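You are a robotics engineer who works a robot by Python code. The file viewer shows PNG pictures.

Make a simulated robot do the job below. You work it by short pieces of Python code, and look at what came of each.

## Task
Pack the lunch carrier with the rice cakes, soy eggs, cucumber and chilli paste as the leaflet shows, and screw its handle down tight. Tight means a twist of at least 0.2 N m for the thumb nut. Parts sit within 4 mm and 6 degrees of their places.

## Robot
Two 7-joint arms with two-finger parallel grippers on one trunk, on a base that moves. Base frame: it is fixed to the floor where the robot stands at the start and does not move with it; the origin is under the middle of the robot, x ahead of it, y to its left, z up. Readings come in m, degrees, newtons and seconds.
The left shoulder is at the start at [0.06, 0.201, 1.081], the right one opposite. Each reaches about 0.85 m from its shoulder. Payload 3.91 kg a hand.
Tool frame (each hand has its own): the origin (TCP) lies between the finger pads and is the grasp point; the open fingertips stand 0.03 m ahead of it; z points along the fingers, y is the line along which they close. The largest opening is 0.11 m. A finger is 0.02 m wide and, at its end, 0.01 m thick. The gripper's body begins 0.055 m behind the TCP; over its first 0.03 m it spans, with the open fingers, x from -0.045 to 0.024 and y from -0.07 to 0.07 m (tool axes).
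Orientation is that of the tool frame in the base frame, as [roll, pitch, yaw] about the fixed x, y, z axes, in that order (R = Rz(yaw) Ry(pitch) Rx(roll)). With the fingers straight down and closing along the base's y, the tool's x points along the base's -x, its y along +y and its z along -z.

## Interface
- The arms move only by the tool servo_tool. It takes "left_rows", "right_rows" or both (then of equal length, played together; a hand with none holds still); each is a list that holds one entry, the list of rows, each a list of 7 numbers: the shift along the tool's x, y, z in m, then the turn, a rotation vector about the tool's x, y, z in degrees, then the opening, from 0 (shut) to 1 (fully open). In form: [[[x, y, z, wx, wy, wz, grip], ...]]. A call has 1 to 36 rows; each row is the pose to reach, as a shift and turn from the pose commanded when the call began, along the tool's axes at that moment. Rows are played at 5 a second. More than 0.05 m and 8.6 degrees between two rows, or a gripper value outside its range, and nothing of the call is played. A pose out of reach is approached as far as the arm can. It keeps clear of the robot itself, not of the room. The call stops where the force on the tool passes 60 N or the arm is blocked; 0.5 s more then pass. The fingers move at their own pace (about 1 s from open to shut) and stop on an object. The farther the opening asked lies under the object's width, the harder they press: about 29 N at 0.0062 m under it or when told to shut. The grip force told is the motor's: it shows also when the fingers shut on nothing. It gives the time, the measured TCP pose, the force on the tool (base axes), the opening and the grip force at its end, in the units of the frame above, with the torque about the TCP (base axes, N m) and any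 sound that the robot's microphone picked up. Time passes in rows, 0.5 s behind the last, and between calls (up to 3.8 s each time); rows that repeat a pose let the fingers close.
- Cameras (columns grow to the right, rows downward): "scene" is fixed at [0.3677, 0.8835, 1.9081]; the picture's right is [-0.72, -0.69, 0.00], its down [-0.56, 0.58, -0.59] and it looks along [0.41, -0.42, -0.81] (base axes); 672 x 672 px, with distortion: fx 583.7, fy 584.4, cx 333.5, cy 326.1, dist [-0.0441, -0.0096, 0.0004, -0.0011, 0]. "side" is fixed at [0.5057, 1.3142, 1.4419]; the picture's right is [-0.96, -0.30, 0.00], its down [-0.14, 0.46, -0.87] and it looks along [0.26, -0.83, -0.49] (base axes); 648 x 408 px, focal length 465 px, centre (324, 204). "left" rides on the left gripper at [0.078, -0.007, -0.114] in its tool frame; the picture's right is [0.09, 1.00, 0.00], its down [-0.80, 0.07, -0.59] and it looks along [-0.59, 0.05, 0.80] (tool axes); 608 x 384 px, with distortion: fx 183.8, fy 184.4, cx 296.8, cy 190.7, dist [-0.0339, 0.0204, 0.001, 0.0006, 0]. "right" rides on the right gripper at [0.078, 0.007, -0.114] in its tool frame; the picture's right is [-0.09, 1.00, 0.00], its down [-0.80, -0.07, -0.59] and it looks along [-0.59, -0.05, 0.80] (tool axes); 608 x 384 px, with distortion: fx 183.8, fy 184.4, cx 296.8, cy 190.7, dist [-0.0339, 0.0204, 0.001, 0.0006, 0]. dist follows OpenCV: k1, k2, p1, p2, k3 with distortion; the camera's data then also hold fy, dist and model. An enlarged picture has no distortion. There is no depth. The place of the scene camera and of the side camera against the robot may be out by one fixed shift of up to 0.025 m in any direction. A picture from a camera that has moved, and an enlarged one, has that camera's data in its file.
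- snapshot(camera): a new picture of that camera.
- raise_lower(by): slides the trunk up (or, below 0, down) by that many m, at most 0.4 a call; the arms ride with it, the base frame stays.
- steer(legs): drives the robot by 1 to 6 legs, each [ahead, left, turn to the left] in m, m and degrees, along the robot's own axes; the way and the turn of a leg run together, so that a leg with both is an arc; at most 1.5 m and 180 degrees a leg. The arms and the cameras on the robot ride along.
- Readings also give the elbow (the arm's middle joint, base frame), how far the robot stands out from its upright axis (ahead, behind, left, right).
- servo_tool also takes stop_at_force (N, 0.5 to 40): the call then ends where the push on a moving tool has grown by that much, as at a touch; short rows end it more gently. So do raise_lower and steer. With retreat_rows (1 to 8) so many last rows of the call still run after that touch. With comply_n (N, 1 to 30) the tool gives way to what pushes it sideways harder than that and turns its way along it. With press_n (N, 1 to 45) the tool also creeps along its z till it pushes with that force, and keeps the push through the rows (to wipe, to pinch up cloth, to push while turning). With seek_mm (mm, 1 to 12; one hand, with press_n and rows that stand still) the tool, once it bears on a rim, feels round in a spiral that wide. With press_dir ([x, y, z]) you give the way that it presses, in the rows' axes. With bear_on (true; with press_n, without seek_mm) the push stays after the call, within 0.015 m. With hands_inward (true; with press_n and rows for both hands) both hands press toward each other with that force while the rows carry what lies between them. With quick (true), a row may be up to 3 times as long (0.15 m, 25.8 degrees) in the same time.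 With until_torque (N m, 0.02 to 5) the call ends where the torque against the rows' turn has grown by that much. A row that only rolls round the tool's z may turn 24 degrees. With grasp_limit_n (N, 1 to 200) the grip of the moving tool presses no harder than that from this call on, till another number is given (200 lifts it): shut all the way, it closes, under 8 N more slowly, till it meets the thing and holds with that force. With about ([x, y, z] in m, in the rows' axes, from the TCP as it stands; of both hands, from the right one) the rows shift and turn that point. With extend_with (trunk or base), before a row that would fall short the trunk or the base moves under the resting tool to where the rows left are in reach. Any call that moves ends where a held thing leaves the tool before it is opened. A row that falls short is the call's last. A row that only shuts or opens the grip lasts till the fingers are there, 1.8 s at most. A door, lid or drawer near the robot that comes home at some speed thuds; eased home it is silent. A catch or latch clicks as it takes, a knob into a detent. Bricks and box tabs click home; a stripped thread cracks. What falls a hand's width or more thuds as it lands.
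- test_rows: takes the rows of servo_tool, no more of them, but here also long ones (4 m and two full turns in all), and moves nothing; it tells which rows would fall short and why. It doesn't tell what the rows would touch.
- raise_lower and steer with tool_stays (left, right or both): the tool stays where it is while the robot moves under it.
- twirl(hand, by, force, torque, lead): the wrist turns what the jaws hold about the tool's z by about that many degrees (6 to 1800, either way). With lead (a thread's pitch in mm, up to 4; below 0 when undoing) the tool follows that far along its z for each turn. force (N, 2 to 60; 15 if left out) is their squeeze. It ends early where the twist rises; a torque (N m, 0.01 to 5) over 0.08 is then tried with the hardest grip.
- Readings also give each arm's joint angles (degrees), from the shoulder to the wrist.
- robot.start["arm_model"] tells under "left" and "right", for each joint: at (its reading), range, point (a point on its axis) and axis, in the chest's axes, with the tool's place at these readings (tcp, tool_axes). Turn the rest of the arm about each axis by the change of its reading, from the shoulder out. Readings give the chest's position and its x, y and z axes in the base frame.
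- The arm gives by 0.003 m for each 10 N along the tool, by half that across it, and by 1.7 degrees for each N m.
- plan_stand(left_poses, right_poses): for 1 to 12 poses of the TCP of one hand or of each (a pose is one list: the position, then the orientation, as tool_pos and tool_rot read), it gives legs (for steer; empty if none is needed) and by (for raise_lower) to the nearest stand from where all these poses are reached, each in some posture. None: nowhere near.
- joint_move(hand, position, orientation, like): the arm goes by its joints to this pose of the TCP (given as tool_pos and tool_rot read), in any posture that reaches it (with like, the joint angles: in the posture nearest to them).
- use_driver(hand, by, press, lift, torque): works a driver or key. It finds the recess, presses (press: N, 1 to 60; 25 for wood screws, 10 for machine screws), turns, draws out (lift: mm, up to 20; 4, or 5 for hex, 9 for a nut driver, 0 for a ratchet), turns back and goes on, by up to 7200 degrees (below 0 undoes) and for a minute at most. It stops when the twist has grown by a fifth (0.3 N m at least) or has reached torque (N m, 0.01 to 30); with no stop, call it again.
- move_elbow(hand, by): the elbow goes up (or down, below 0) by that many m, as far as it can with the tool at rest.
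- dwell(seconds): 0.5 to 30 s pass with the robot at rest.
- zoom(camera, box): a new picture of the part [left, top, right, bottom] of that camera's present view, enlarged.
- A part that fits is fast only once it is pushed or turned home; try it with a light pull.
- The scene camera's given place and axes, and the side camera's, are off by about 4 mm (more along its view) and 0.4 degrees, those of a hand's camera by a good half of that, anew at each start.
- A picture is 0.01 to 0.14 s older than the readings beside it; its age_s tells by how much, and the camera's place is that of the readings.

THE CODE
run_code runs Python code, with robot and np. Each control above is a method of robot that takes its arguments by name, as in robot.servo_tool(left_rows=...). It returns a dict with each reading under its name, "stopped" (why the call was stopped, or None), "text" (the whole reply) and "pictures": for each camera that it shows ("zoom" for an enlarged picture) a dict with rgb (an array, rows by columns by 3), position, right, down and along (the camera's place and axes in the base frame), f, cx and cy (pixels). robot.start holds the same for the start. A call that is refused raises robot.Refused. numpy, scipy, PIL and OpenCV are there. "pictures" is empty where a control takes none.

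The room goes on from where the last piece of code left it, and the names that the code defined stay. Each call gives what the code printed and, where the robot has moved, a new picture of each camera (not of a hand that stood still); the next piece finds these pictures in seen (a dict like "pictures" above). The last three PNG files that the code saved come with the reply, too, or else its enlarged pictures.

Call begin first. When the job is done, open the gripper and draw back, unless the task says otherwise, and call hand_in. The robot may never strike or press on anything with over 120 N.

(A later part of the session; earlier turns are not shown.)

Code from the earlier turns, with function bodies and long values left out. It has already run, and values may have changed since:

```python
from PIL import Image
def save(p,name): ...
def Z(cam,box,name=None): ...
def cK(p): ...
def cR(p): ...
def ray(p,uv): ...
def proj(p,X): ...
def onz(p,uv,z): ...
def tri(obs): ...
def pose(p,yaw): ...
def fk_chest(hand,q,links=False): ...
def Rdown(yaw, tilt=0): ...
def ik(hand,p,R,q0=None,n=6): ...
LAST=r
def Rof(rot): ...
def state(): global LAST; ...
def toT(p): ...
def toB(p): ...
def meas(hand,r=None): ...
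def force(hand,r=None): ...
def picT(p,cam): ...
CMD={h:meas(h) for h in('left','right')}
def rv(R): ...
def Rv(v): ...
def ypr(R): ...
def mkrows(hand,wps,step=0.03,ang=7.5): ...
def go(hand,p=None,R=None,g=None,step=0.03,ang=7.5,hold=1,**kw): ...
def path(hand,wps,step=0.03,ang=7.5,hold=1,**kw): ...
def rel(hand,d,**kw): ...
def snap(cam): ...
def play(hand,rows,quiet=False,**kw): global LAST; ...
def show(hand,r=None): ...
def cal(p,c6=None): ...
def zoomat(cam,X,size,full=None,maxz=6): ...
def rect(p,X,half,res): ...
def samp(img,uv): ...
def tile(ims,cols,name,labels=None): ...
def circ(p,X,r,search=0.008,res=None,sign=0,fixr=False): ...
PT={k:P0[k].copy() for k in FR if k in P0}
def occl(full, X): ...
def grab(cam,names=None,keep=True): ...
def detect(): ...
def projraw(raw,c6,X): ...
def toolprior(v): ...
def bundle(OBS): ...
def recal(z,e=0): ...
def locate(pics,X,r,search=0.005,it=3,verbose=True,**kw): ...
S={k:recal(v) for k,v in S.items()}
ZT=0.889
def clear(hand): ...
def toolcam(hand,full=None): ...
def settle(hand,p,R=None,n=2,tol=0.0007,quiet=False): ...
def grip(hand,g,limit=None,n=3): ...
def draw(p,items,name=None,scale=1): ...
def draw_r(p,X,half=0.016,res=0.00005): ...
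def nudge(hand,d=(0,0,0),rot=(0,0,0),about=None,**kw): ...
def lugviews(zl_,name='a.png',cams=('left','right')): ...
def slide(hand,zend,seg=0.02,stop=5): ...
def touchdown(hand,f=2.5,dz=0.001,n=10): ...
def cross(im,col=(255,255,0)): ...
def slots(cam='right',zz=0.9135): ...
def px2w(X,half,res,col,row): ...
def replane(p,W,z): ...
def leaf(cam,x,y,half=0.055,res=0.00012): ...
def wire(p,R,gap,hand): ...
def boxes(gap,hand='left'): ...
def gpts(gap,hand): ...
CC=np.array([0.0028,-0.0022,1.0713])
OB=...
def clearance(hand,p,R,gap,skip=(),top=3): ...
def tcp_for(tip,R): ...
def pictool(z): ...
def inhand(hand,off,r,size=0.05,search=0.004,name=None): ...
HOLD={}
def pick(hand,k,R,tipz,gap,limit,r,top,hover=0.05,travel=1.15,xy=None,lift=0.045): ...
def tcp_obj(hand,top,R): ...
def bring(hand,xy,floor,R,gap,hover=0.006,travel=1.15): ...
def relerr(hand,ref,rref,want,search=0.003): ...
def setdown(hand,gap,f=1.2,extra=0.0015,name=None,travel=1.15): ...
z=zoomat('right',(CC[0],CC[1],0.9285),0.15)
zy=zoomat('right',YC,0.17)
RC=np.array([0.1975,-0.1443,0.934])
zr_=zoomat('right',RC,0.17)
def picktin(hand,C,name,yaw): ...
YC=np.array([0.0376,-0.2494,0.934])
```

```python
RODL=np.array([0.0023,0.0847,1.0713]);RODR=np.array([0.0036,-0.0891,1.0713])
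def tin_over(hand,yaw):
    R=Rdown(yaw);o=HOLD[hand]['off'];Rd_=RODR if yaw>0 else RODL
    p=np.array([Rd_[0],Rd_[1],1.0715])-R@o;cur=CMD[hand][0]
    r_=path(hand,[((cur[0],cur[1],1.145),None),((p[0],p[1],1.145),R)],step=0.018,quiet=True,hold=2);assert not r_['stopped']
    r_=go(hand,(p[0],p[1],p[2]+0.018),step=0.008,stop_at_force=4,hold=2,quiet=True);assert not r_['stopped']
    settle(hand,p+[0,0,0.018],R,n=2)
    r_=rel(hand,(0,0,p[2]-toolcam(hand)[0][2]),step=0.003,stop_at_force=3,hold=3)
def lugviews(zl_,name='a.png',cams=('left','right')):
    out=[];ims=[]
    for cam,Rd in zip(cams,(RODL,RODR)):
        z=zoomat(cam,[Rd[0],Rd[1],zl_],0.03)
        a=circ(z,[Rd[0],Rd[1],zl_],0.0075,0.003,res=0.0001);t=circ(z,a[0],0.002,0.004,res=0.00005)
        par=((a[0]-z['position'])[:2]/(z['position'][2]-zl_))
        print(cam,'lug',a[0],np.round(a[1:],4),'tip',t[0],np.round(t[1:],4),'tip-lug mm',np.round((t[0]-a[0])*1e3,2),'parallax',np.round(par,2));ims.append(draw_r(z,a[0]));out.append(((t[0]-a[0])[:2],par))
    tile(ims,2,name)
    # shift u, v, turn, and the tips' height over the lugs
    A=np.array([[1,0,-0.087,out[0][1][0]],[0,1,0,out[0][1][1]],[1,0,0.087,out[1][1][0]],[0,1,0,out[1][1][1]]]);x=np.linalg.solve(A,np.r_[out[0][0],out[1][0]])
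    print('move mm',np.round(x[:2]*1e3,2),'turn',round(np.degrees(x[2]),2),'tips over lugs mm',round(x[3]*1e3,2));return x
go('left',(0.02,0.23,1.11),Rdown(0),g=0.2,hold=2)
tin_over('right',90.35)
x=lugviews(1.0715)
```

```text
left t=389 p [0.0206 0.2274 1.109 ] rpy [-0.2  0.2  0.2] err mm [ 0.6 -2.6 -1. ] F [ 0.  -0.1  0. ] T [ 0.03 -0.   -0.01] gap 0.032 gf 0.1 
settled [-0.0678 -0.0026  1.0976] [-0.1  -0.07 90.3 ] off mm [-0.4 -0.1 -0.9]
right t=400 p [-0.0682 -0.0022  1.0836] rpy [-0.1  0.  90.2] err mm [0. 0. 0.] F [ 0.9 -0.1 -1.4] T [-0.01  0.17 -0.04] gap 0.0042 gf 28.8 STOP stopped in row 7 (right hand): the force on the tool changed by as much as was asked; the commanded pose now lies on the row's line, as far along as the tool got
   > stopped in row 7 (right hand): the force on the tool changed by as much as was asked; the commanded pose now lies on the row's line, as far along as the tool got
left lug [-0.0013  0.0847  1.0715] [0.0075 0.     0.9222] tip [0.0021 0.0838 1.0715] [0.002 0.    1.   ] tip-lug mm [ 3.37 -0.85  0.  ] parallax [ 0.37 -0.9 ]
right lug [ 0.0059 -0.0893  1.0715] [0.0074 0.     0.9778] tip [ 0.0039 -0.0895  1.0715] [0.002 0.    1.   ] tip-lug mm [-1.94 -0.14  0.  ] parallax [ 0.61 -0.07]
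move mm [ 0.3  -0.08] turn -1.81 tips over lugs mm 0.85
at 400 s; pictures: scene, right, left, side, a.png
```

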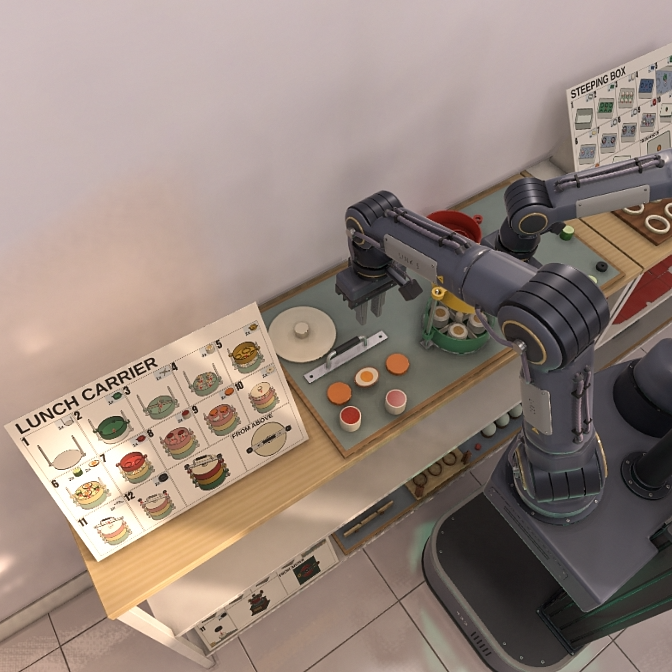

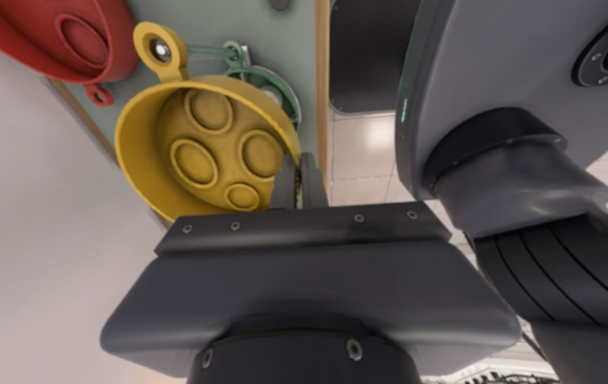

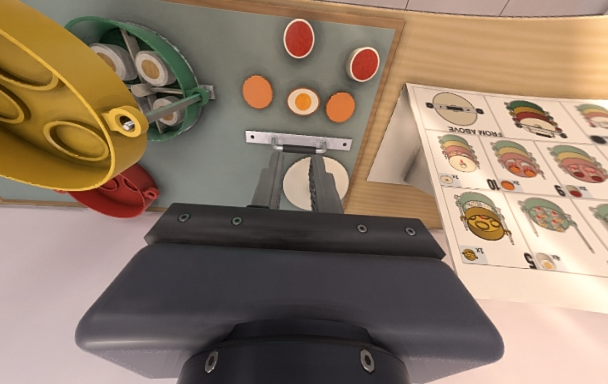

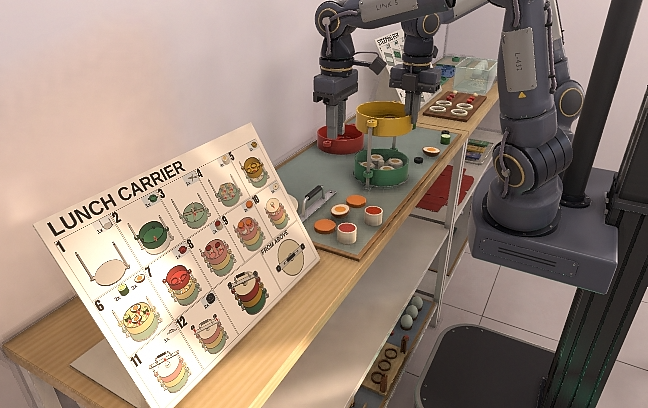

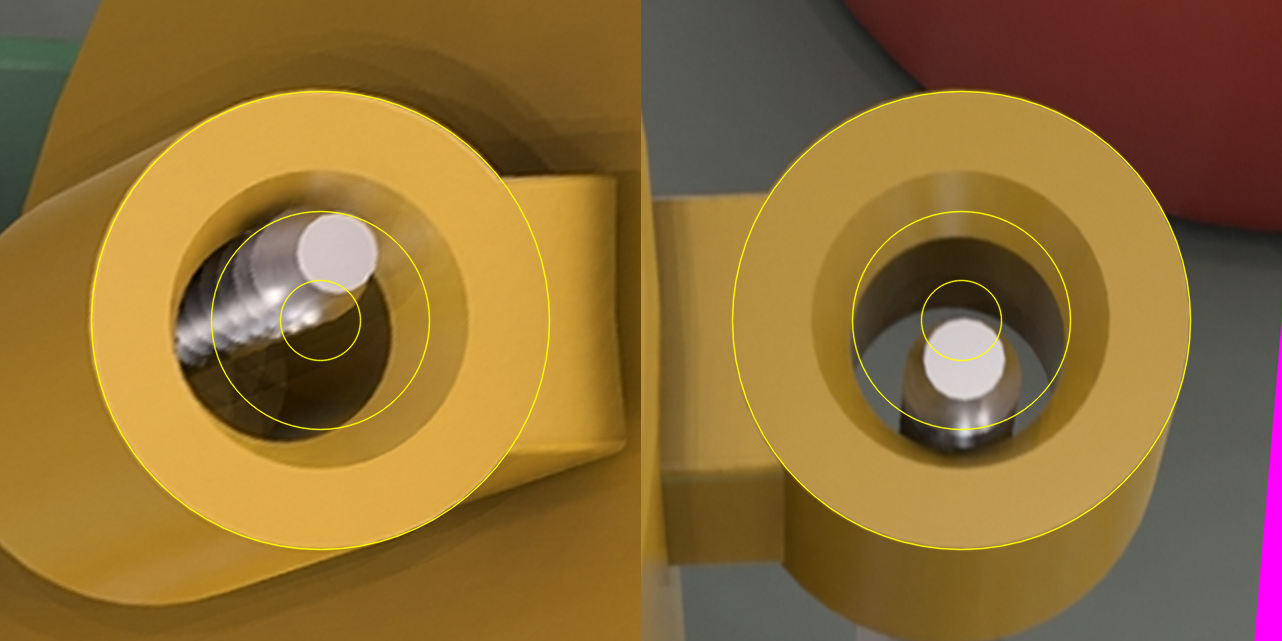

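```python
state();show('right')
o=inhand('right',HOLD['right']['off'],0.0075,size=0.03,search=0.004)
zl=zoomat('left',RODL,0.03);zs=zoomat('side',RODL,0.05);zc=zoomat('scene',RODL,0.05);zr=zoomat('right',RODR,0.03)
LL=locate([zl,zs,zc],RODL,0.0115,search=0.004,res=0.00015)
zs2=zoomat('side',CC,0.17)
p,R=toolcam('right');print(p,ypr(R))
draw(zs2,[((CC[0],CC[1],p[2]-0.006),0.072),((CC[0],CC[1],p[2]-0.051),0.072)],'a.png',2)
z=zoomat('right',(CC[0],CC[1]-0.02,1.075),0.15)
draw(z,[((CC[0],CC[1],p[2]-0.006),0.072)],'b.png',2);
```

```text
right t=400 p [-0.0681 -0.0022  1.0837] rpy [-0.1  0.  90.2] err mm [0.1 0.  0.1] F [ 0.7  0.  -1.8] T [-0.02  0.09 -0.07] gap 0.0042 gf 29.2 
in hand mm [ 86.8 -70.8   9. ] expected [ 87.  -70.4   9. ] r 7.26 inl 0.98
[-0.001   0.0846  1.0714] miss mm [0.24 0.2  0.05] r [11.49 11.57 11.5 ] inl [0.79 0.79 0.8 ]
[-0.0675 -0.0024  1.0835] [-0.1063 -0.0076 90.2136]
at 400 s; pictures: scene, side, a.png, b.png
```

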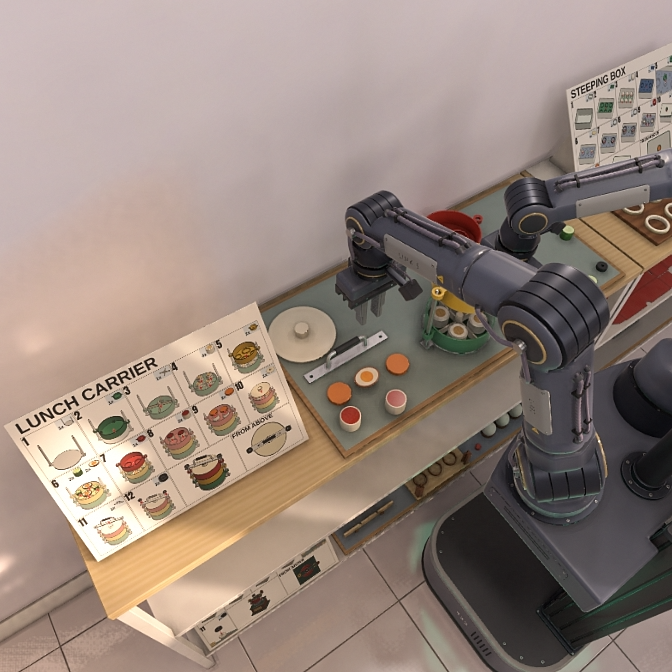

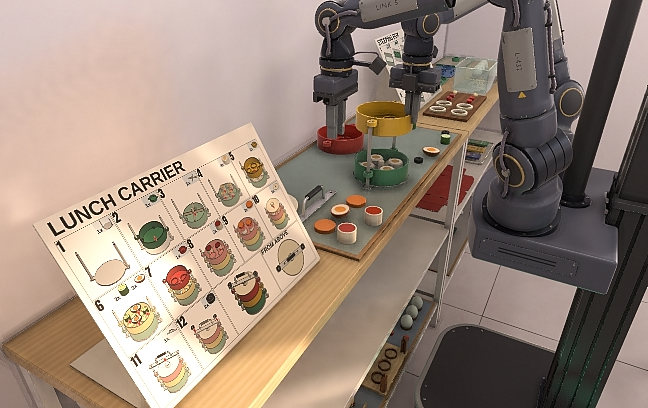

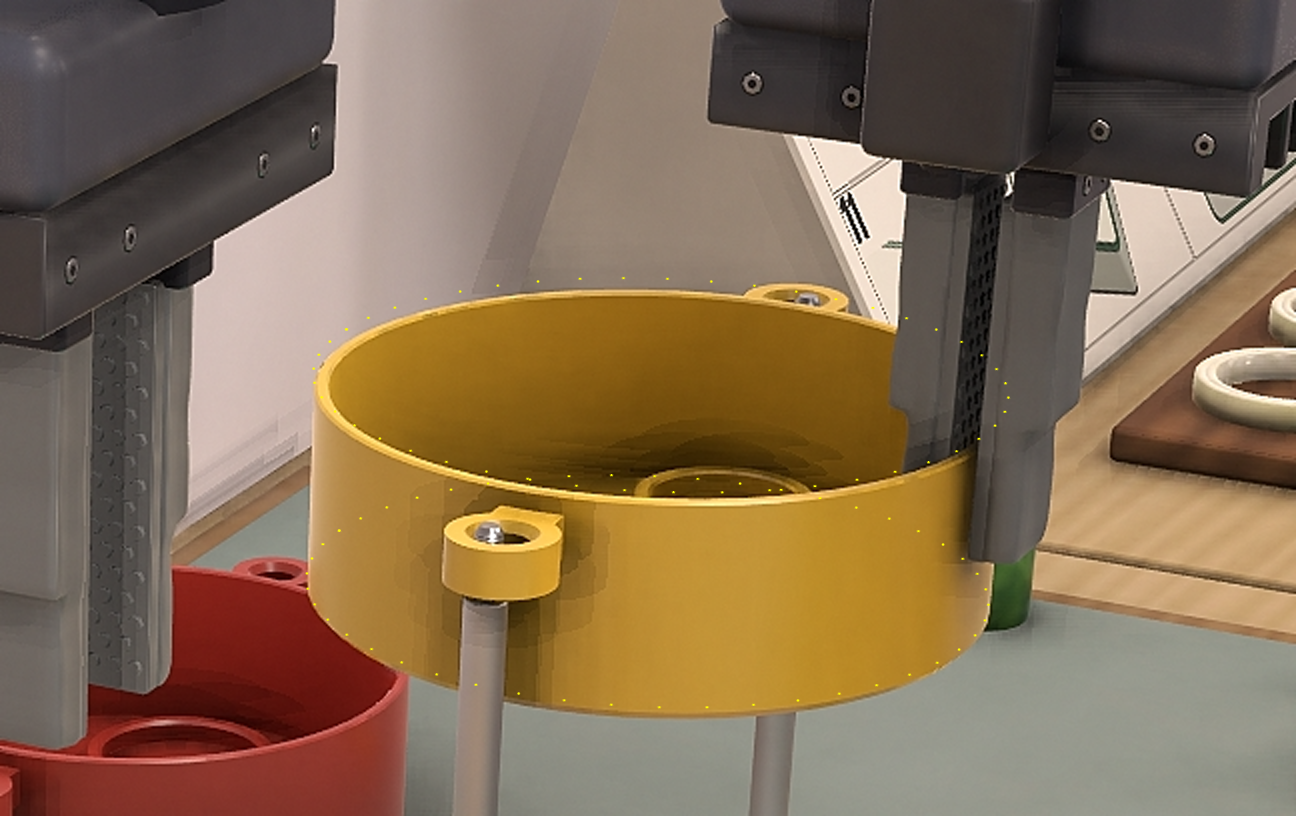

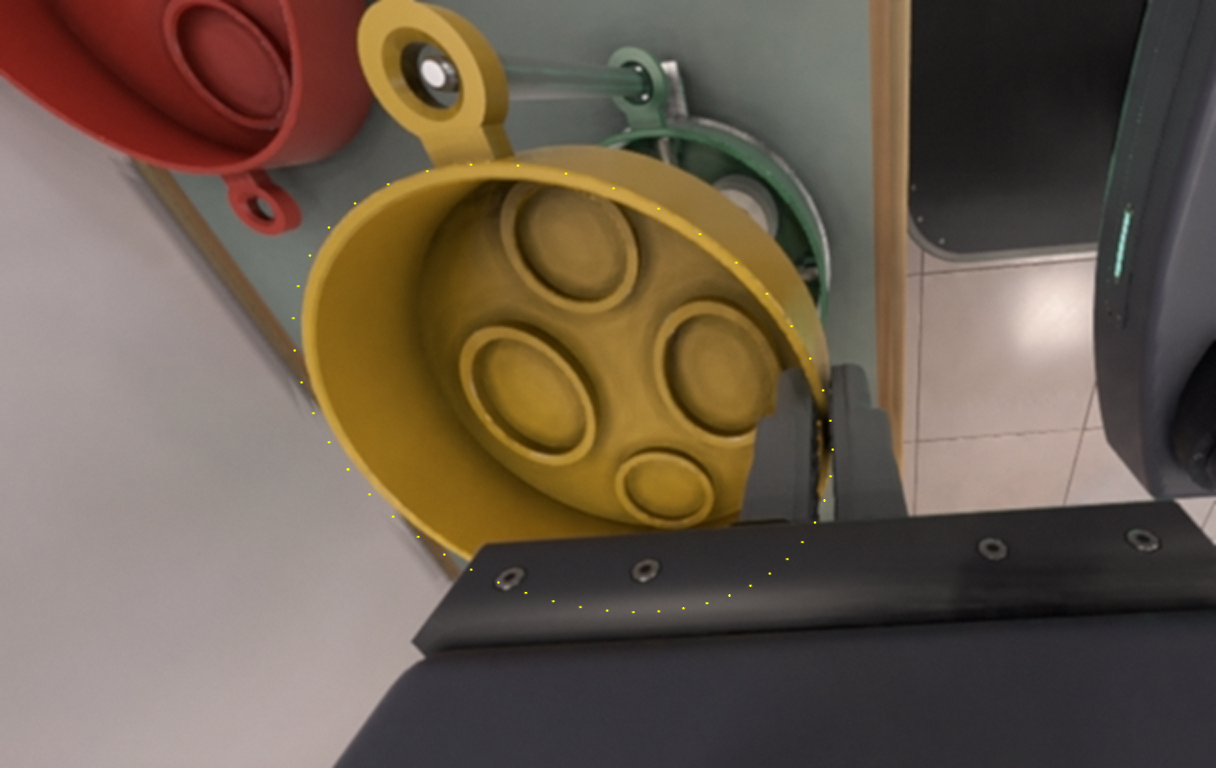

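```python
nudge('right',(0.0003,-0.0001,0),(0,0,-1.6),about=CC,step=0.002,ang=0.6)
x=lugviews(1.0712)
```

```text
right t=402 p [-0.0677 -0.0006  1.0829] rpy [ 0.  -0.3 88.6] err mm [ 0.1 -0.3 -0.7] F [ 0.5  0.4 -1.5] T [0.   0.14 0.01] gap 0.0042 gf 28.8 
left lug [0.001  0.0837 1.0712] [0.0075 0.     0.8778] tip [0.0023 0.0835 1.0712] [0.002 0.    1.   ] tip-lug mm [ 1.3  -0.28  0.  ] parallax [ 0.39 -0.91]
right lug [ 0.0037 -0.0894  1.0712] [0.0074 0.     1.    ] tip [ 0.0046 -0.0895  1.0712] [0.002 0.    1.   ] tip-lug mm [ 0.87 -0.12  0.  ] parallax [ 0.61 -0.08]
move mm [ 0.99 -0.11] turn -0.15 tips over lugs mm 0.19
at 402 s; pictures: scene, side, a.png
```

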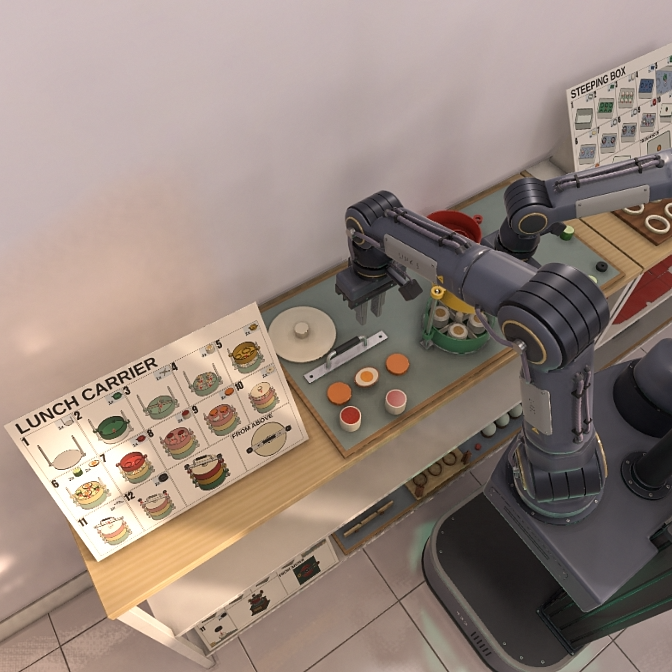

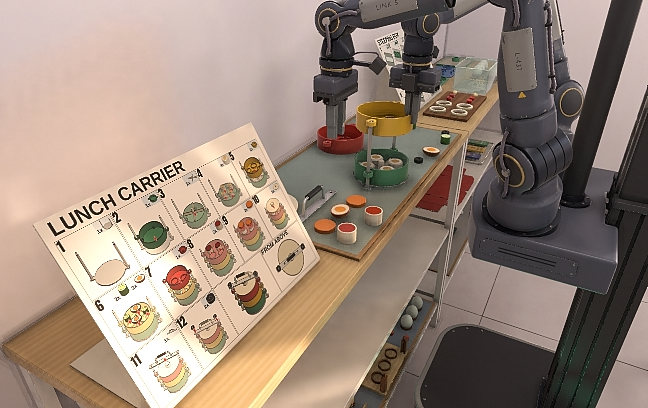

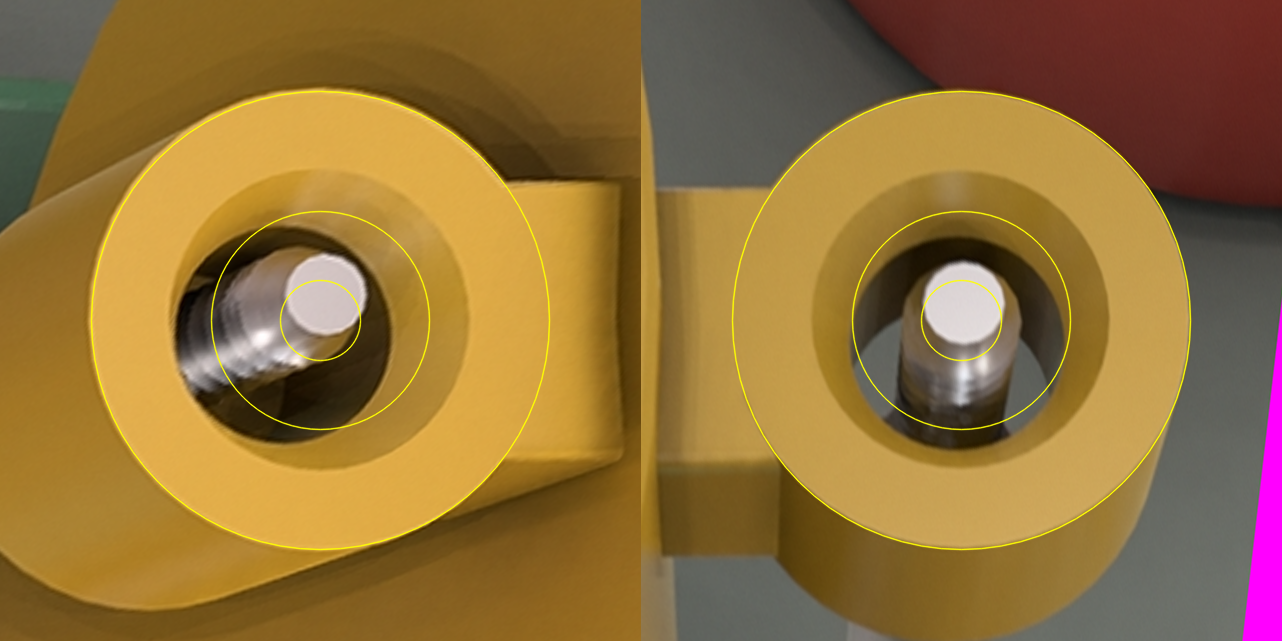

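```python
nudge('right',(0.0009,-0.0001,0),(0,0,-0.1),about=CC)
x=lugviews(1.0712)
if np.abs(x[:2]).max()<0.0008 and abs(np.degrees(x[2]))<0.4:
    r=rel('right',(0,0,-0.016),step=0.003,stop_at_force=4,hold=3)
    if not r['stopped']: slide('right',0.998)
    save(zoomat('side',(CC[0],CC[1],0.95),0.17),'b.png')
```

```text
right t=402 p [-0.0677 -0.0006  1.083 ] rpy [ 0.  -0.3 88.6] err mm [-0.8 -0.3 -0.6] F [-0.2 -0.2 -1.6] T [-0.02  0.13 -0.02] gap 0.0042 gf 28.8 
left lug [0.001  0.0837 1.0712] [0.0075 0.     0.8778] tip [0.0023 0.0834 1.0712] [0.002 0.    1.   ] tip-lug mm [ 1.33 -0.29  0.  ] parallax [ 0.39 -0.91]
right lug [ 0.0038 -0.0893  1.0712] [0.0074 0.     0.9889] tip [ 0.0045 -0.0895  1.0712] [0.002 0.    1.   ] tip-lug mm [ 0.72 -0.19  0.  ] parallax [ 0.61 -0.08]
move mm [ 0.96 -0.18] turn -0.21 tips over lugs mm 0.12
at 402 s; pictures: scene, side, a.png
```

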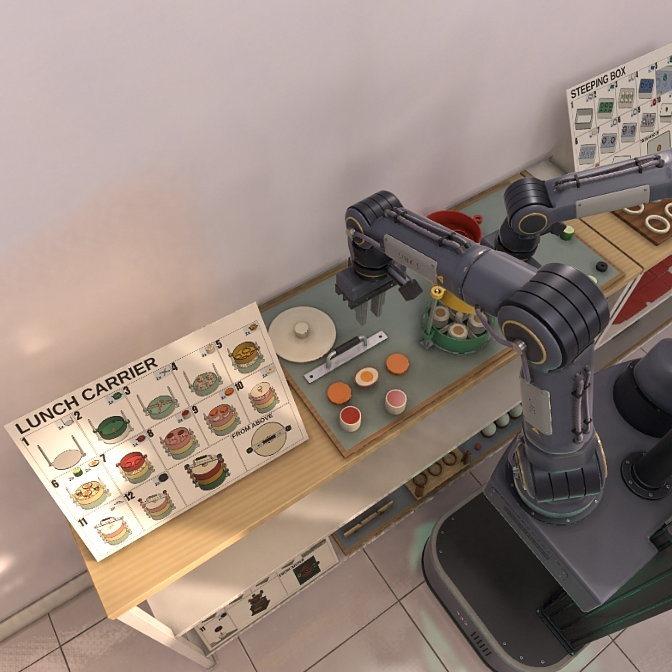

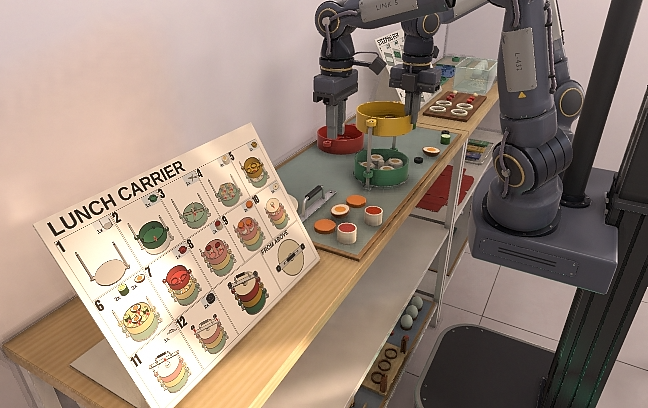

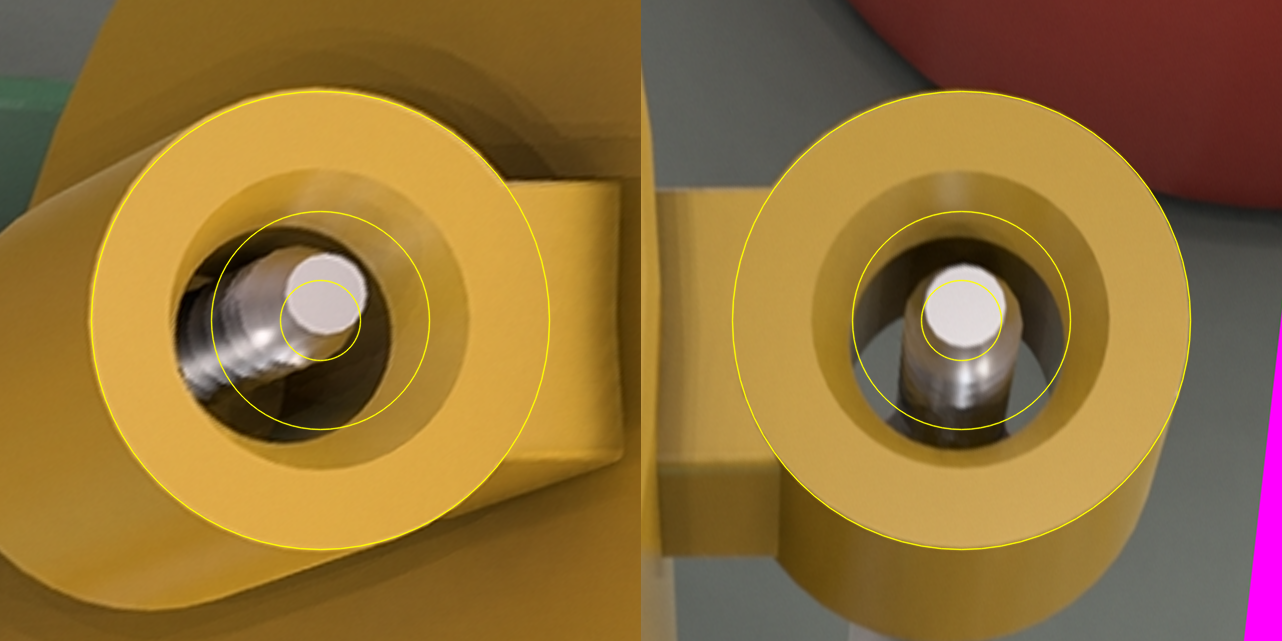

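```python
nudge('right',(0.0002,-0.0001,-0.0025),(0,0,-0.1),about=CC,step=0.001,stop_at_force=4)
x=lugviews(1.069)
```

```text
right t=403 p [-0.0673 -0.0007  1.0805] rpy [ 0.  -0.3 88.6] err mm [-0.5 -0.4 -0.6] F [ 0.9 -0.1 -0.4] T [0.04 0.16 0.  ] gap 0.0042 gf 29.3 
left lug [0.0019 0.0843 1.069 ] [0.0075 0.     0.9333] tip [0.0032 0.0815 1.069 ] [0.002 0.    1.   ] tip-lug mm [ 1.27 -2.88  0.  ] parallax [ 0.39 -0.89]
right lug [ 0.0032 -0.0884  1.069 ] [0.0073 0.     1.    ] tip [ 0.0042 -0.0889  1.069 ] [0.002 0.    1.   ] tip-lug mm [ 1.08 -0.57  0.  ] parallax [ 0.61 -0.08]
move mm [-0.25 -0.33] turn -0.27 tips over lugs mm 2.86
at 403 s; pictures: scene, side, a.png
```

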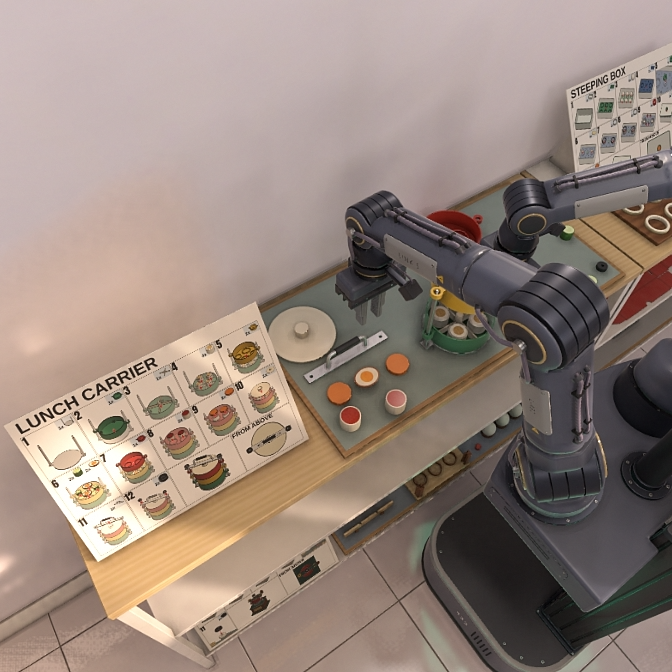

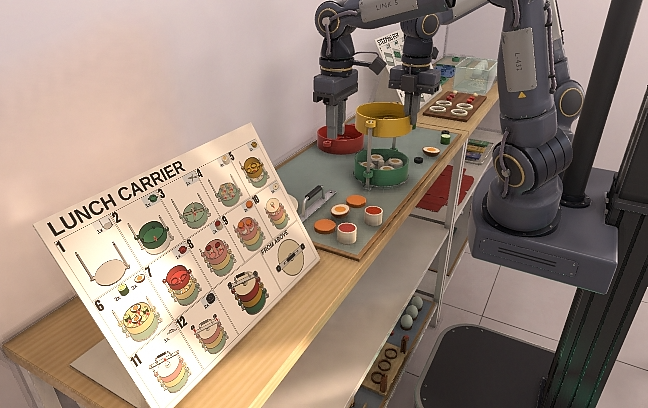

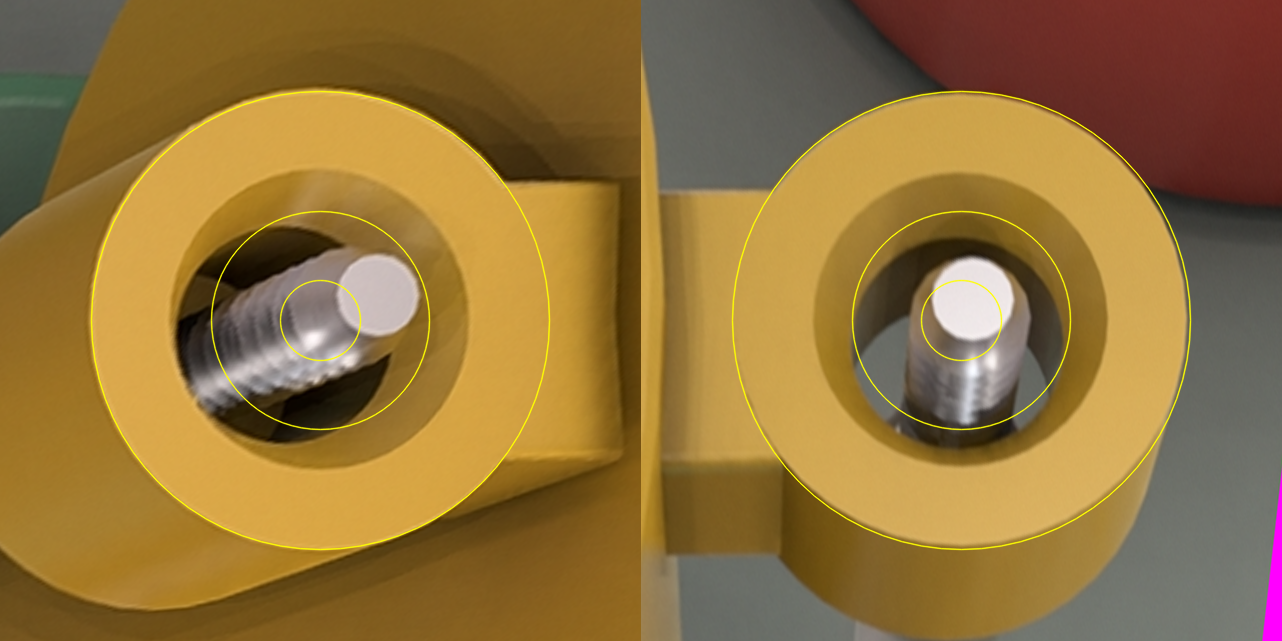

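```python
r=nudge('right',(-0.0001,-0.0002,-0.014),(0,0,-0.1),about=CC,step=0.003,stop_at_force=4,hold=3)
if not r['stopped']: slide('right',0.999)
save(zoomat('side',(CC[0],CC[1],0.95),0.17),'b.png')
```

```text
right t=405 p [-0.0662  0.0001  1.0669] rpy [-0.4 -0.4 88.1] err mm [ 0.6  0.4 -0.2] F [ 1.   0.2 -2.3] T [-0.05  0.11  0.  ] gap 0.0042 gf 29.0 
right t=407 p [-0.0673  0.      1.0458] rpy [-0.4 -0.4 88.1] err mm [-0.5  0.4 -1.3] F [ 0.6 -0.4 -2.4] T [-0.01  0.16  0.  ] gap 0.0042 gf 29.0 
right t=408 p [-0.066   0.0002  1.0264] rpy [-0.4 -0.4 88.1] err mm [ 0.8  0.5 -0.7] F [-1.7 -1.  -1.8] T [-0.04  0.15 -0.03] gap 0.0042 gf 29.1 
right t=410 p [-0.0679 -0.0004  1.0074] rpy [-0.4 -0.4 88.1] err mm [-0.6 -0.   0.3] F [-0.6  0.1 -1.2] T [0.06 0.18 0.01] gap 0.0042 gf 28.8 
right t=411 p [-0.0676 -0.0005  0.9994] rpy [-0.4 -0.4 88.1] err mm [-0.3 -0.2  0.2] F [-0.4 -0.5 -1.1] T [ 0.01  0.15 -0.03] gap 0.0042 gf 29.2
at 411 s; pictures: scene, right, side, b.png
```

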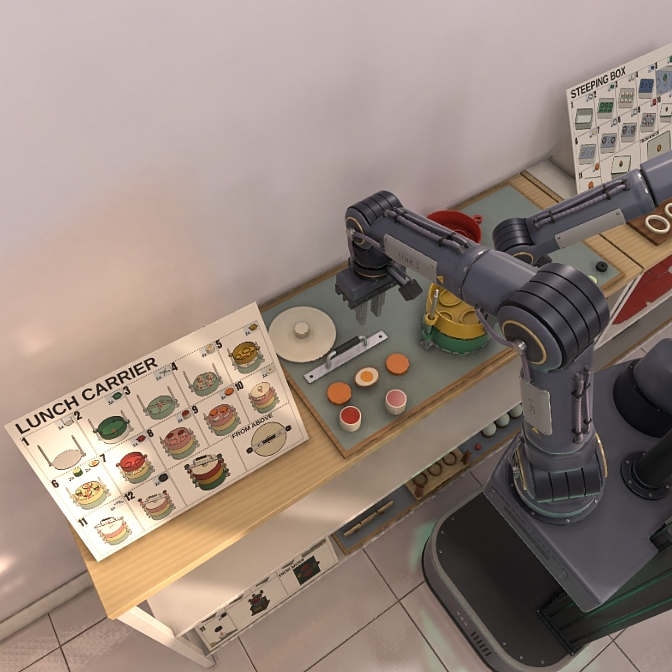

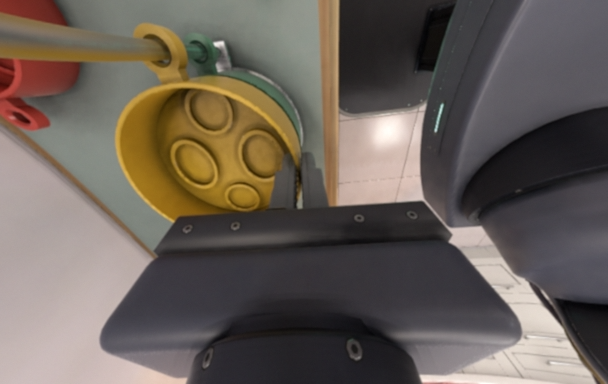

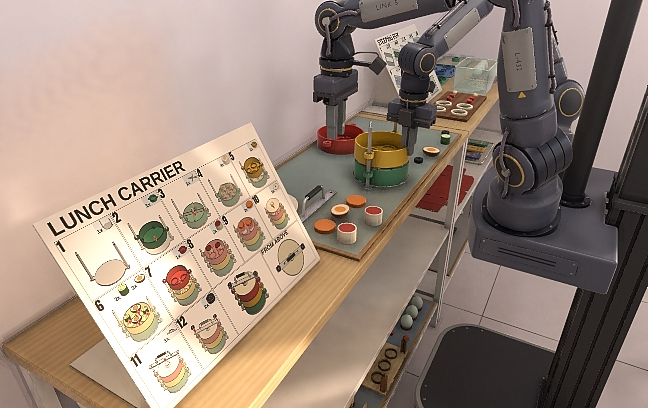

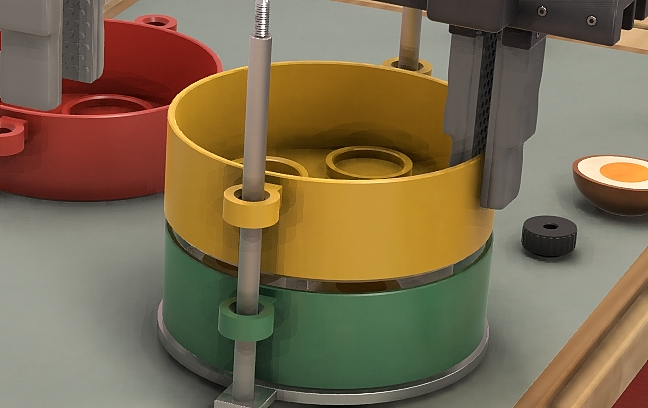

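```python
rel('right',(0,0,-0.003),step=0.0015,stop_at_force=4,hold=3)
touchdown('right',f=3,n=8)
grip('right',0.022/0.11)
rel('right',(0,0,0.05),step=0.012,stop_at_force=5)
path('right',[((-0.068,0,1.15),None),((0.05,-0.01,1.15),Rdown(0,-10))],step=0.03,hold=3)
z=zoomat('right',(CC[0],CC[1],0.96),0.17)
Image.fromarray(cross(rect(z,(CC[0],CC[1],0.950),0.1,0.00022))).save('a.png')
zs=zoomat('side',(CC[0],CC[1],0.95),0.17);save(zs,'b.png')
print(locate([z,zs],(CC[0],CC[1],0.985),0.072,search=0.003,res=0.00025))
for s in(1,-1):print(circ(z,(CC[0],CC[1]+s*0.047,0.950),0.0193,0.003))
```

```text
right t=413 p [-0.0664 -0.001   0.9953] rpy [-0.4 -0.4 88.1] err mm [ 0.9 -0.7 -0.9] F [ 0.1 -0.1 -2.3] T [-0.    0.12 -0.02] gap 0.0042 gf 28.1 
touchdown after 2 steps; F0 -2.8
right t=415 p [-0.0667 -0.0006  0.9947] rpy [-0.3  0.  88.1] err mm [ 0.6 -0.2  0.5] F [-0.5  1.3  0.6] T [-0.13  0.13 -0.04] gap 0.0042 gf 29.1 
right t=416 p [-0.0679  0.0003  0.9926] rpy [-0.3 -0.2 88.1] err mm [-0.6  0.7 -1.6] F [ 1.1 -0.2  0.5] T [-0.    0.02 -0.02] gap 0.0222 gf 0.0 
right t=419 p [-0.0659 -0.0014  1.044 ] rpy [-0.4 -0.3 88.1] err mm [ 1.4 -1.1 -0.2] F [-0.1  0.2  0.1] T [0.02 0.   0.03] gap 0.0222 gf 0.1 
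right t=423 p [ 0.0499 -0.0103  1.1502] rpy [ 0.2  9.9 -0.2] err mm [-0.1 -0.3  0.2] F [ 0.8 -0.3  0.3] T [ 0.01 -0.01 -0.01] gap 0.0222 gf 0.1 
[ 0.003  -0.0012  0.9876] miss mm [0.32 0.32] r [71.79 72.17] inl [0.94 0.83]
[ 0.003  -0.0012  0.9876]
(array([0.003, 0.046, 0.95 ]), np.float64(0.01951279771859575), np.float64(8.758509166338715e-05), np.float64(1.0))
(array([ 0.0035, -0.0484,  0.95  ]), np.float64(0.019501266546541465), np.float64(7.835821214759216e-05), np.float64(1.0))
at 423 s; pictures: scene, right, side, a.png, b.png
```

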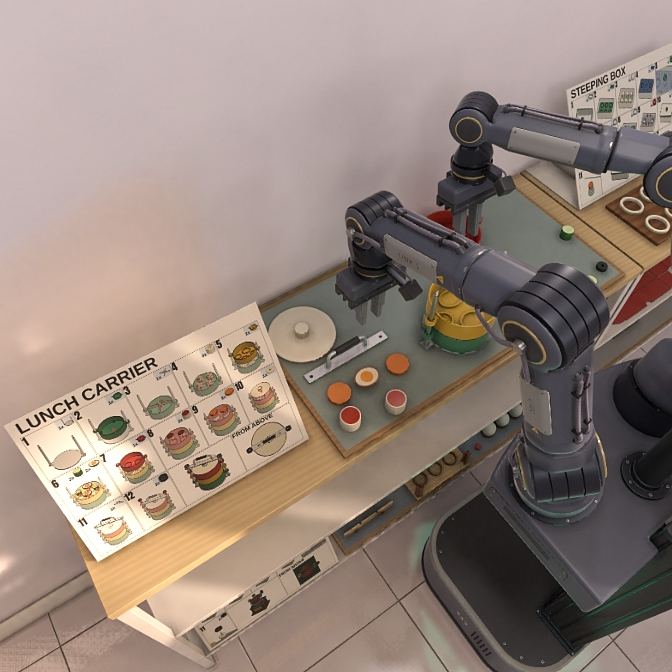

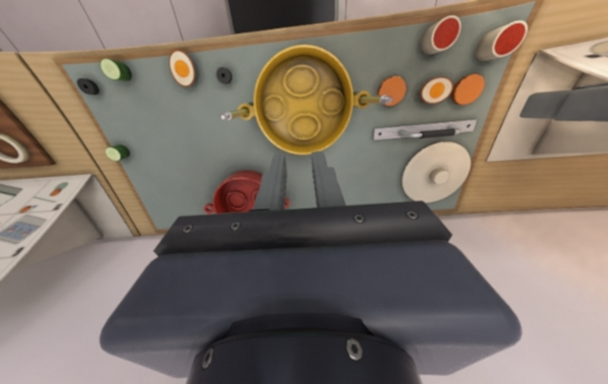

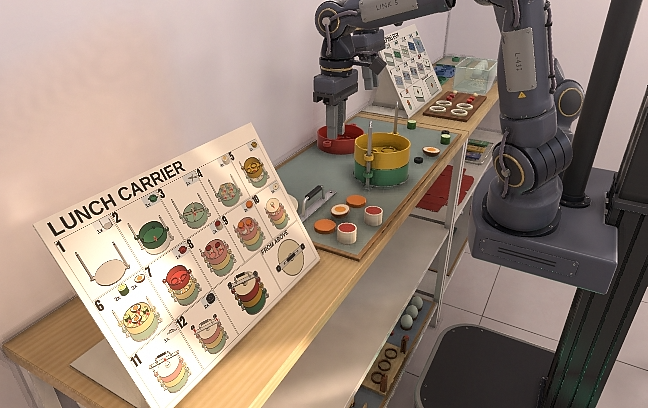

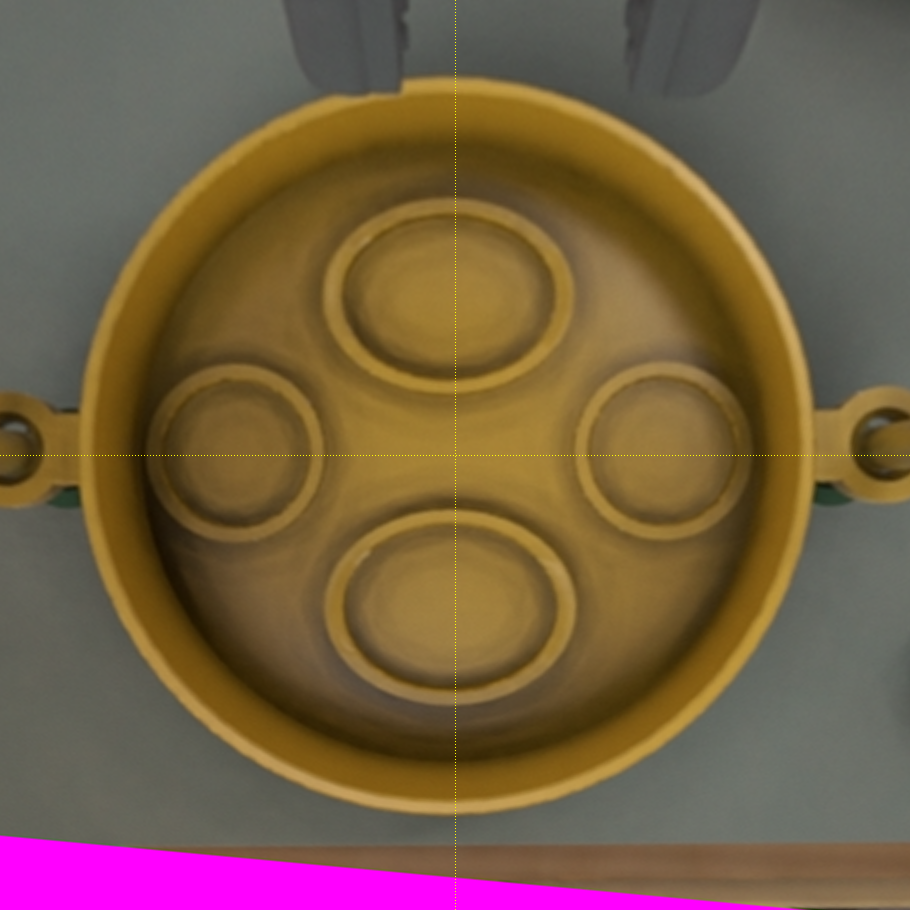

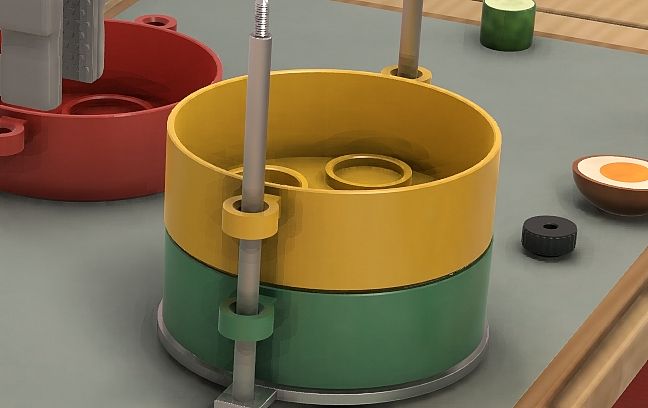

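```python
for k in('c1','c2','c3','post','yel','yelL','yelR'): OB.pop(k,None)
Y2=np.array([0.0031,-0.0015,0.9873]);ZF2=0.9446;OB['stack']=(Y2[0],Y2[1],0.069,0.072,0.9875)
for s,yaw in((-1,90),(1,-90)):
    for tilt in(0,-6,-10):
        R=Rdown(yaw,tilt);p=tcp_for((Y2[0],Y2[1]+s*0.047,ZF2+0.011),R);print(s,tilt,clearance('right',p,R,0.036))
ch=toT(LAST['chest position'])
for p,R in[((0.003,0.04,0.985),Rdown(-90,-8)),((0.003,0.04,1.15),Rdown(-90,-8)),((0.003,-0.04,1.15),Rdown(90,-8))]:
    print(ik('right',np.array(p)-ch,R,LAST['right_joint angles'],n=1))
for k in('cuc1','cuc2'):print(k,[(yaw,)+clearance('right',tcp_for((*PT[k][:2],ZT+0.011),Rdown(yaw,-8)),Rdown(yaw,-8),0.044,skip=(k,),top=1)[0][:2] for yaw in range(-90,91,30)])
pick('right','cuc1',Rdown(60,-8),ZT+0.011,0.044,6,0.0139,0.9126)
bring('right',(Y2[0]+0.0002,Y2[1]-0.047),ZF2,Rdown(90,-8),0.036,hover=0.009)
```

```text
-1 0 [(2.2, 'stack', 'fin-'), (12.4, 'rodR', 'rail'), (82.6, 'rodL', 'box')]
-1 -6 [(4.6, 'stack', 'fin+'), (21.4, 'rodR', 'rail'), (69.8, 'rodL', 'box')]
-1 -10 [(5.6, 'stack', 'tip-'), (27.5, 'rodR', 'cam'), (60.5, 'rodL', 'box')]
1 0 [(2.2, 'stack', 'fin+'), (10.6, 'rodL', 'rail'), (84.4, 'rodR', 'box')]
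1 -6 [(4.6, 'stack', 'fin+'), (19.6, 'rodL', 'rail'), (71.6, 'rodR', 'box')]
1 -10 [(5.6, 'stack', 'tip+'), (25.7, 'rodL', 'rail'), (62.3, 'rodR', 'box')]
(np.float64(4.0642863320802e-06), array([-62.2348,  53.2111, -37.7046,  88.8589,  24.1724,  54.8395, 109.6758]))
(np.float64(4.924999709442952e-05), array([-73.9539,  50.6626, -60.3665,  71.6051,  31.3981,  84.4331, 108.7631]))
(np.float64(0.00015695745615470276), array([-34.5564,  35.2928,  10.7894,  74.887 , -25.7603,  91.2579, -41.2472]))
cuc1 [(-90, 44.9, 'nut2'), (-60, 45.5, 'nut2'), (-30, 31.1, 'nut2'), (0, 24.6, 'nut2'), (30, 24.8, 'nut2'), (60, 31.1, 'nut2'), (90, 45.7, 'nut2')]
cuc2 [(-90, 74.1, 'nut2'), (-60, 76.3, 'nut2'), (-30, 88.1, 'nut2'), (0, 98.0, 'nut2'), (30, 83.5, 'nut2'), (60, 74.6, 'nut2'), (90, 73.2, 'nut2')]
clear [(31.1, 'nut2', 'tip-'), (68.7, 'egg1', 'fin+'), (107.9, 'cuc2', 'fin-')]
seen off mm [0.9 0.1] 1.0
settled [-0.0785 -0.3207  0.9302] [ 0.02  7.78 59.58] off mm [-0.3 -0.5  0.5]
right t=435 p [-0.0794 -0.32    0.9297] rpy [-0.2  8.  59.7] err mm [-0.3 -0.2 -1.6] F [-0.1 -1.5  0.5] T [-0.05  0.01 -0.02] gap 0.0293 gf 7.1 
in hand mm [ 2.5  0.2 16.7] expected [ 2.3 -0.8 16.7] r 13.58 inl 0.98
right t=437 p [-0.0801 -0.3198  0.9742] rpy [-0.1  8.  59.7] err mm [-1.  -0.  -2.1] F [-1.2 -0.1  0.1] T [ 0.04  0.01 -0.01] gap 0.0293 gf 7.1 
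in hand mm [ 2.6  0.2 16.7] expected [ 2.3 -0.8 16.7] r 13.55 inl 1.0
clear (5.8, 'stack', 'fin-')
settled [ 0.0029 -0.0437  0.9928] [-0.09  8.08 89.69] off mm [-0.4 -0.1 -0.6]
in hand mm [ 2.5  0.4 16.7] expected [ 2.6  0.2 16.7] r 13.58 inl 0.89
at 452 s; pictures: scene, right, side, a.png, b.png
```

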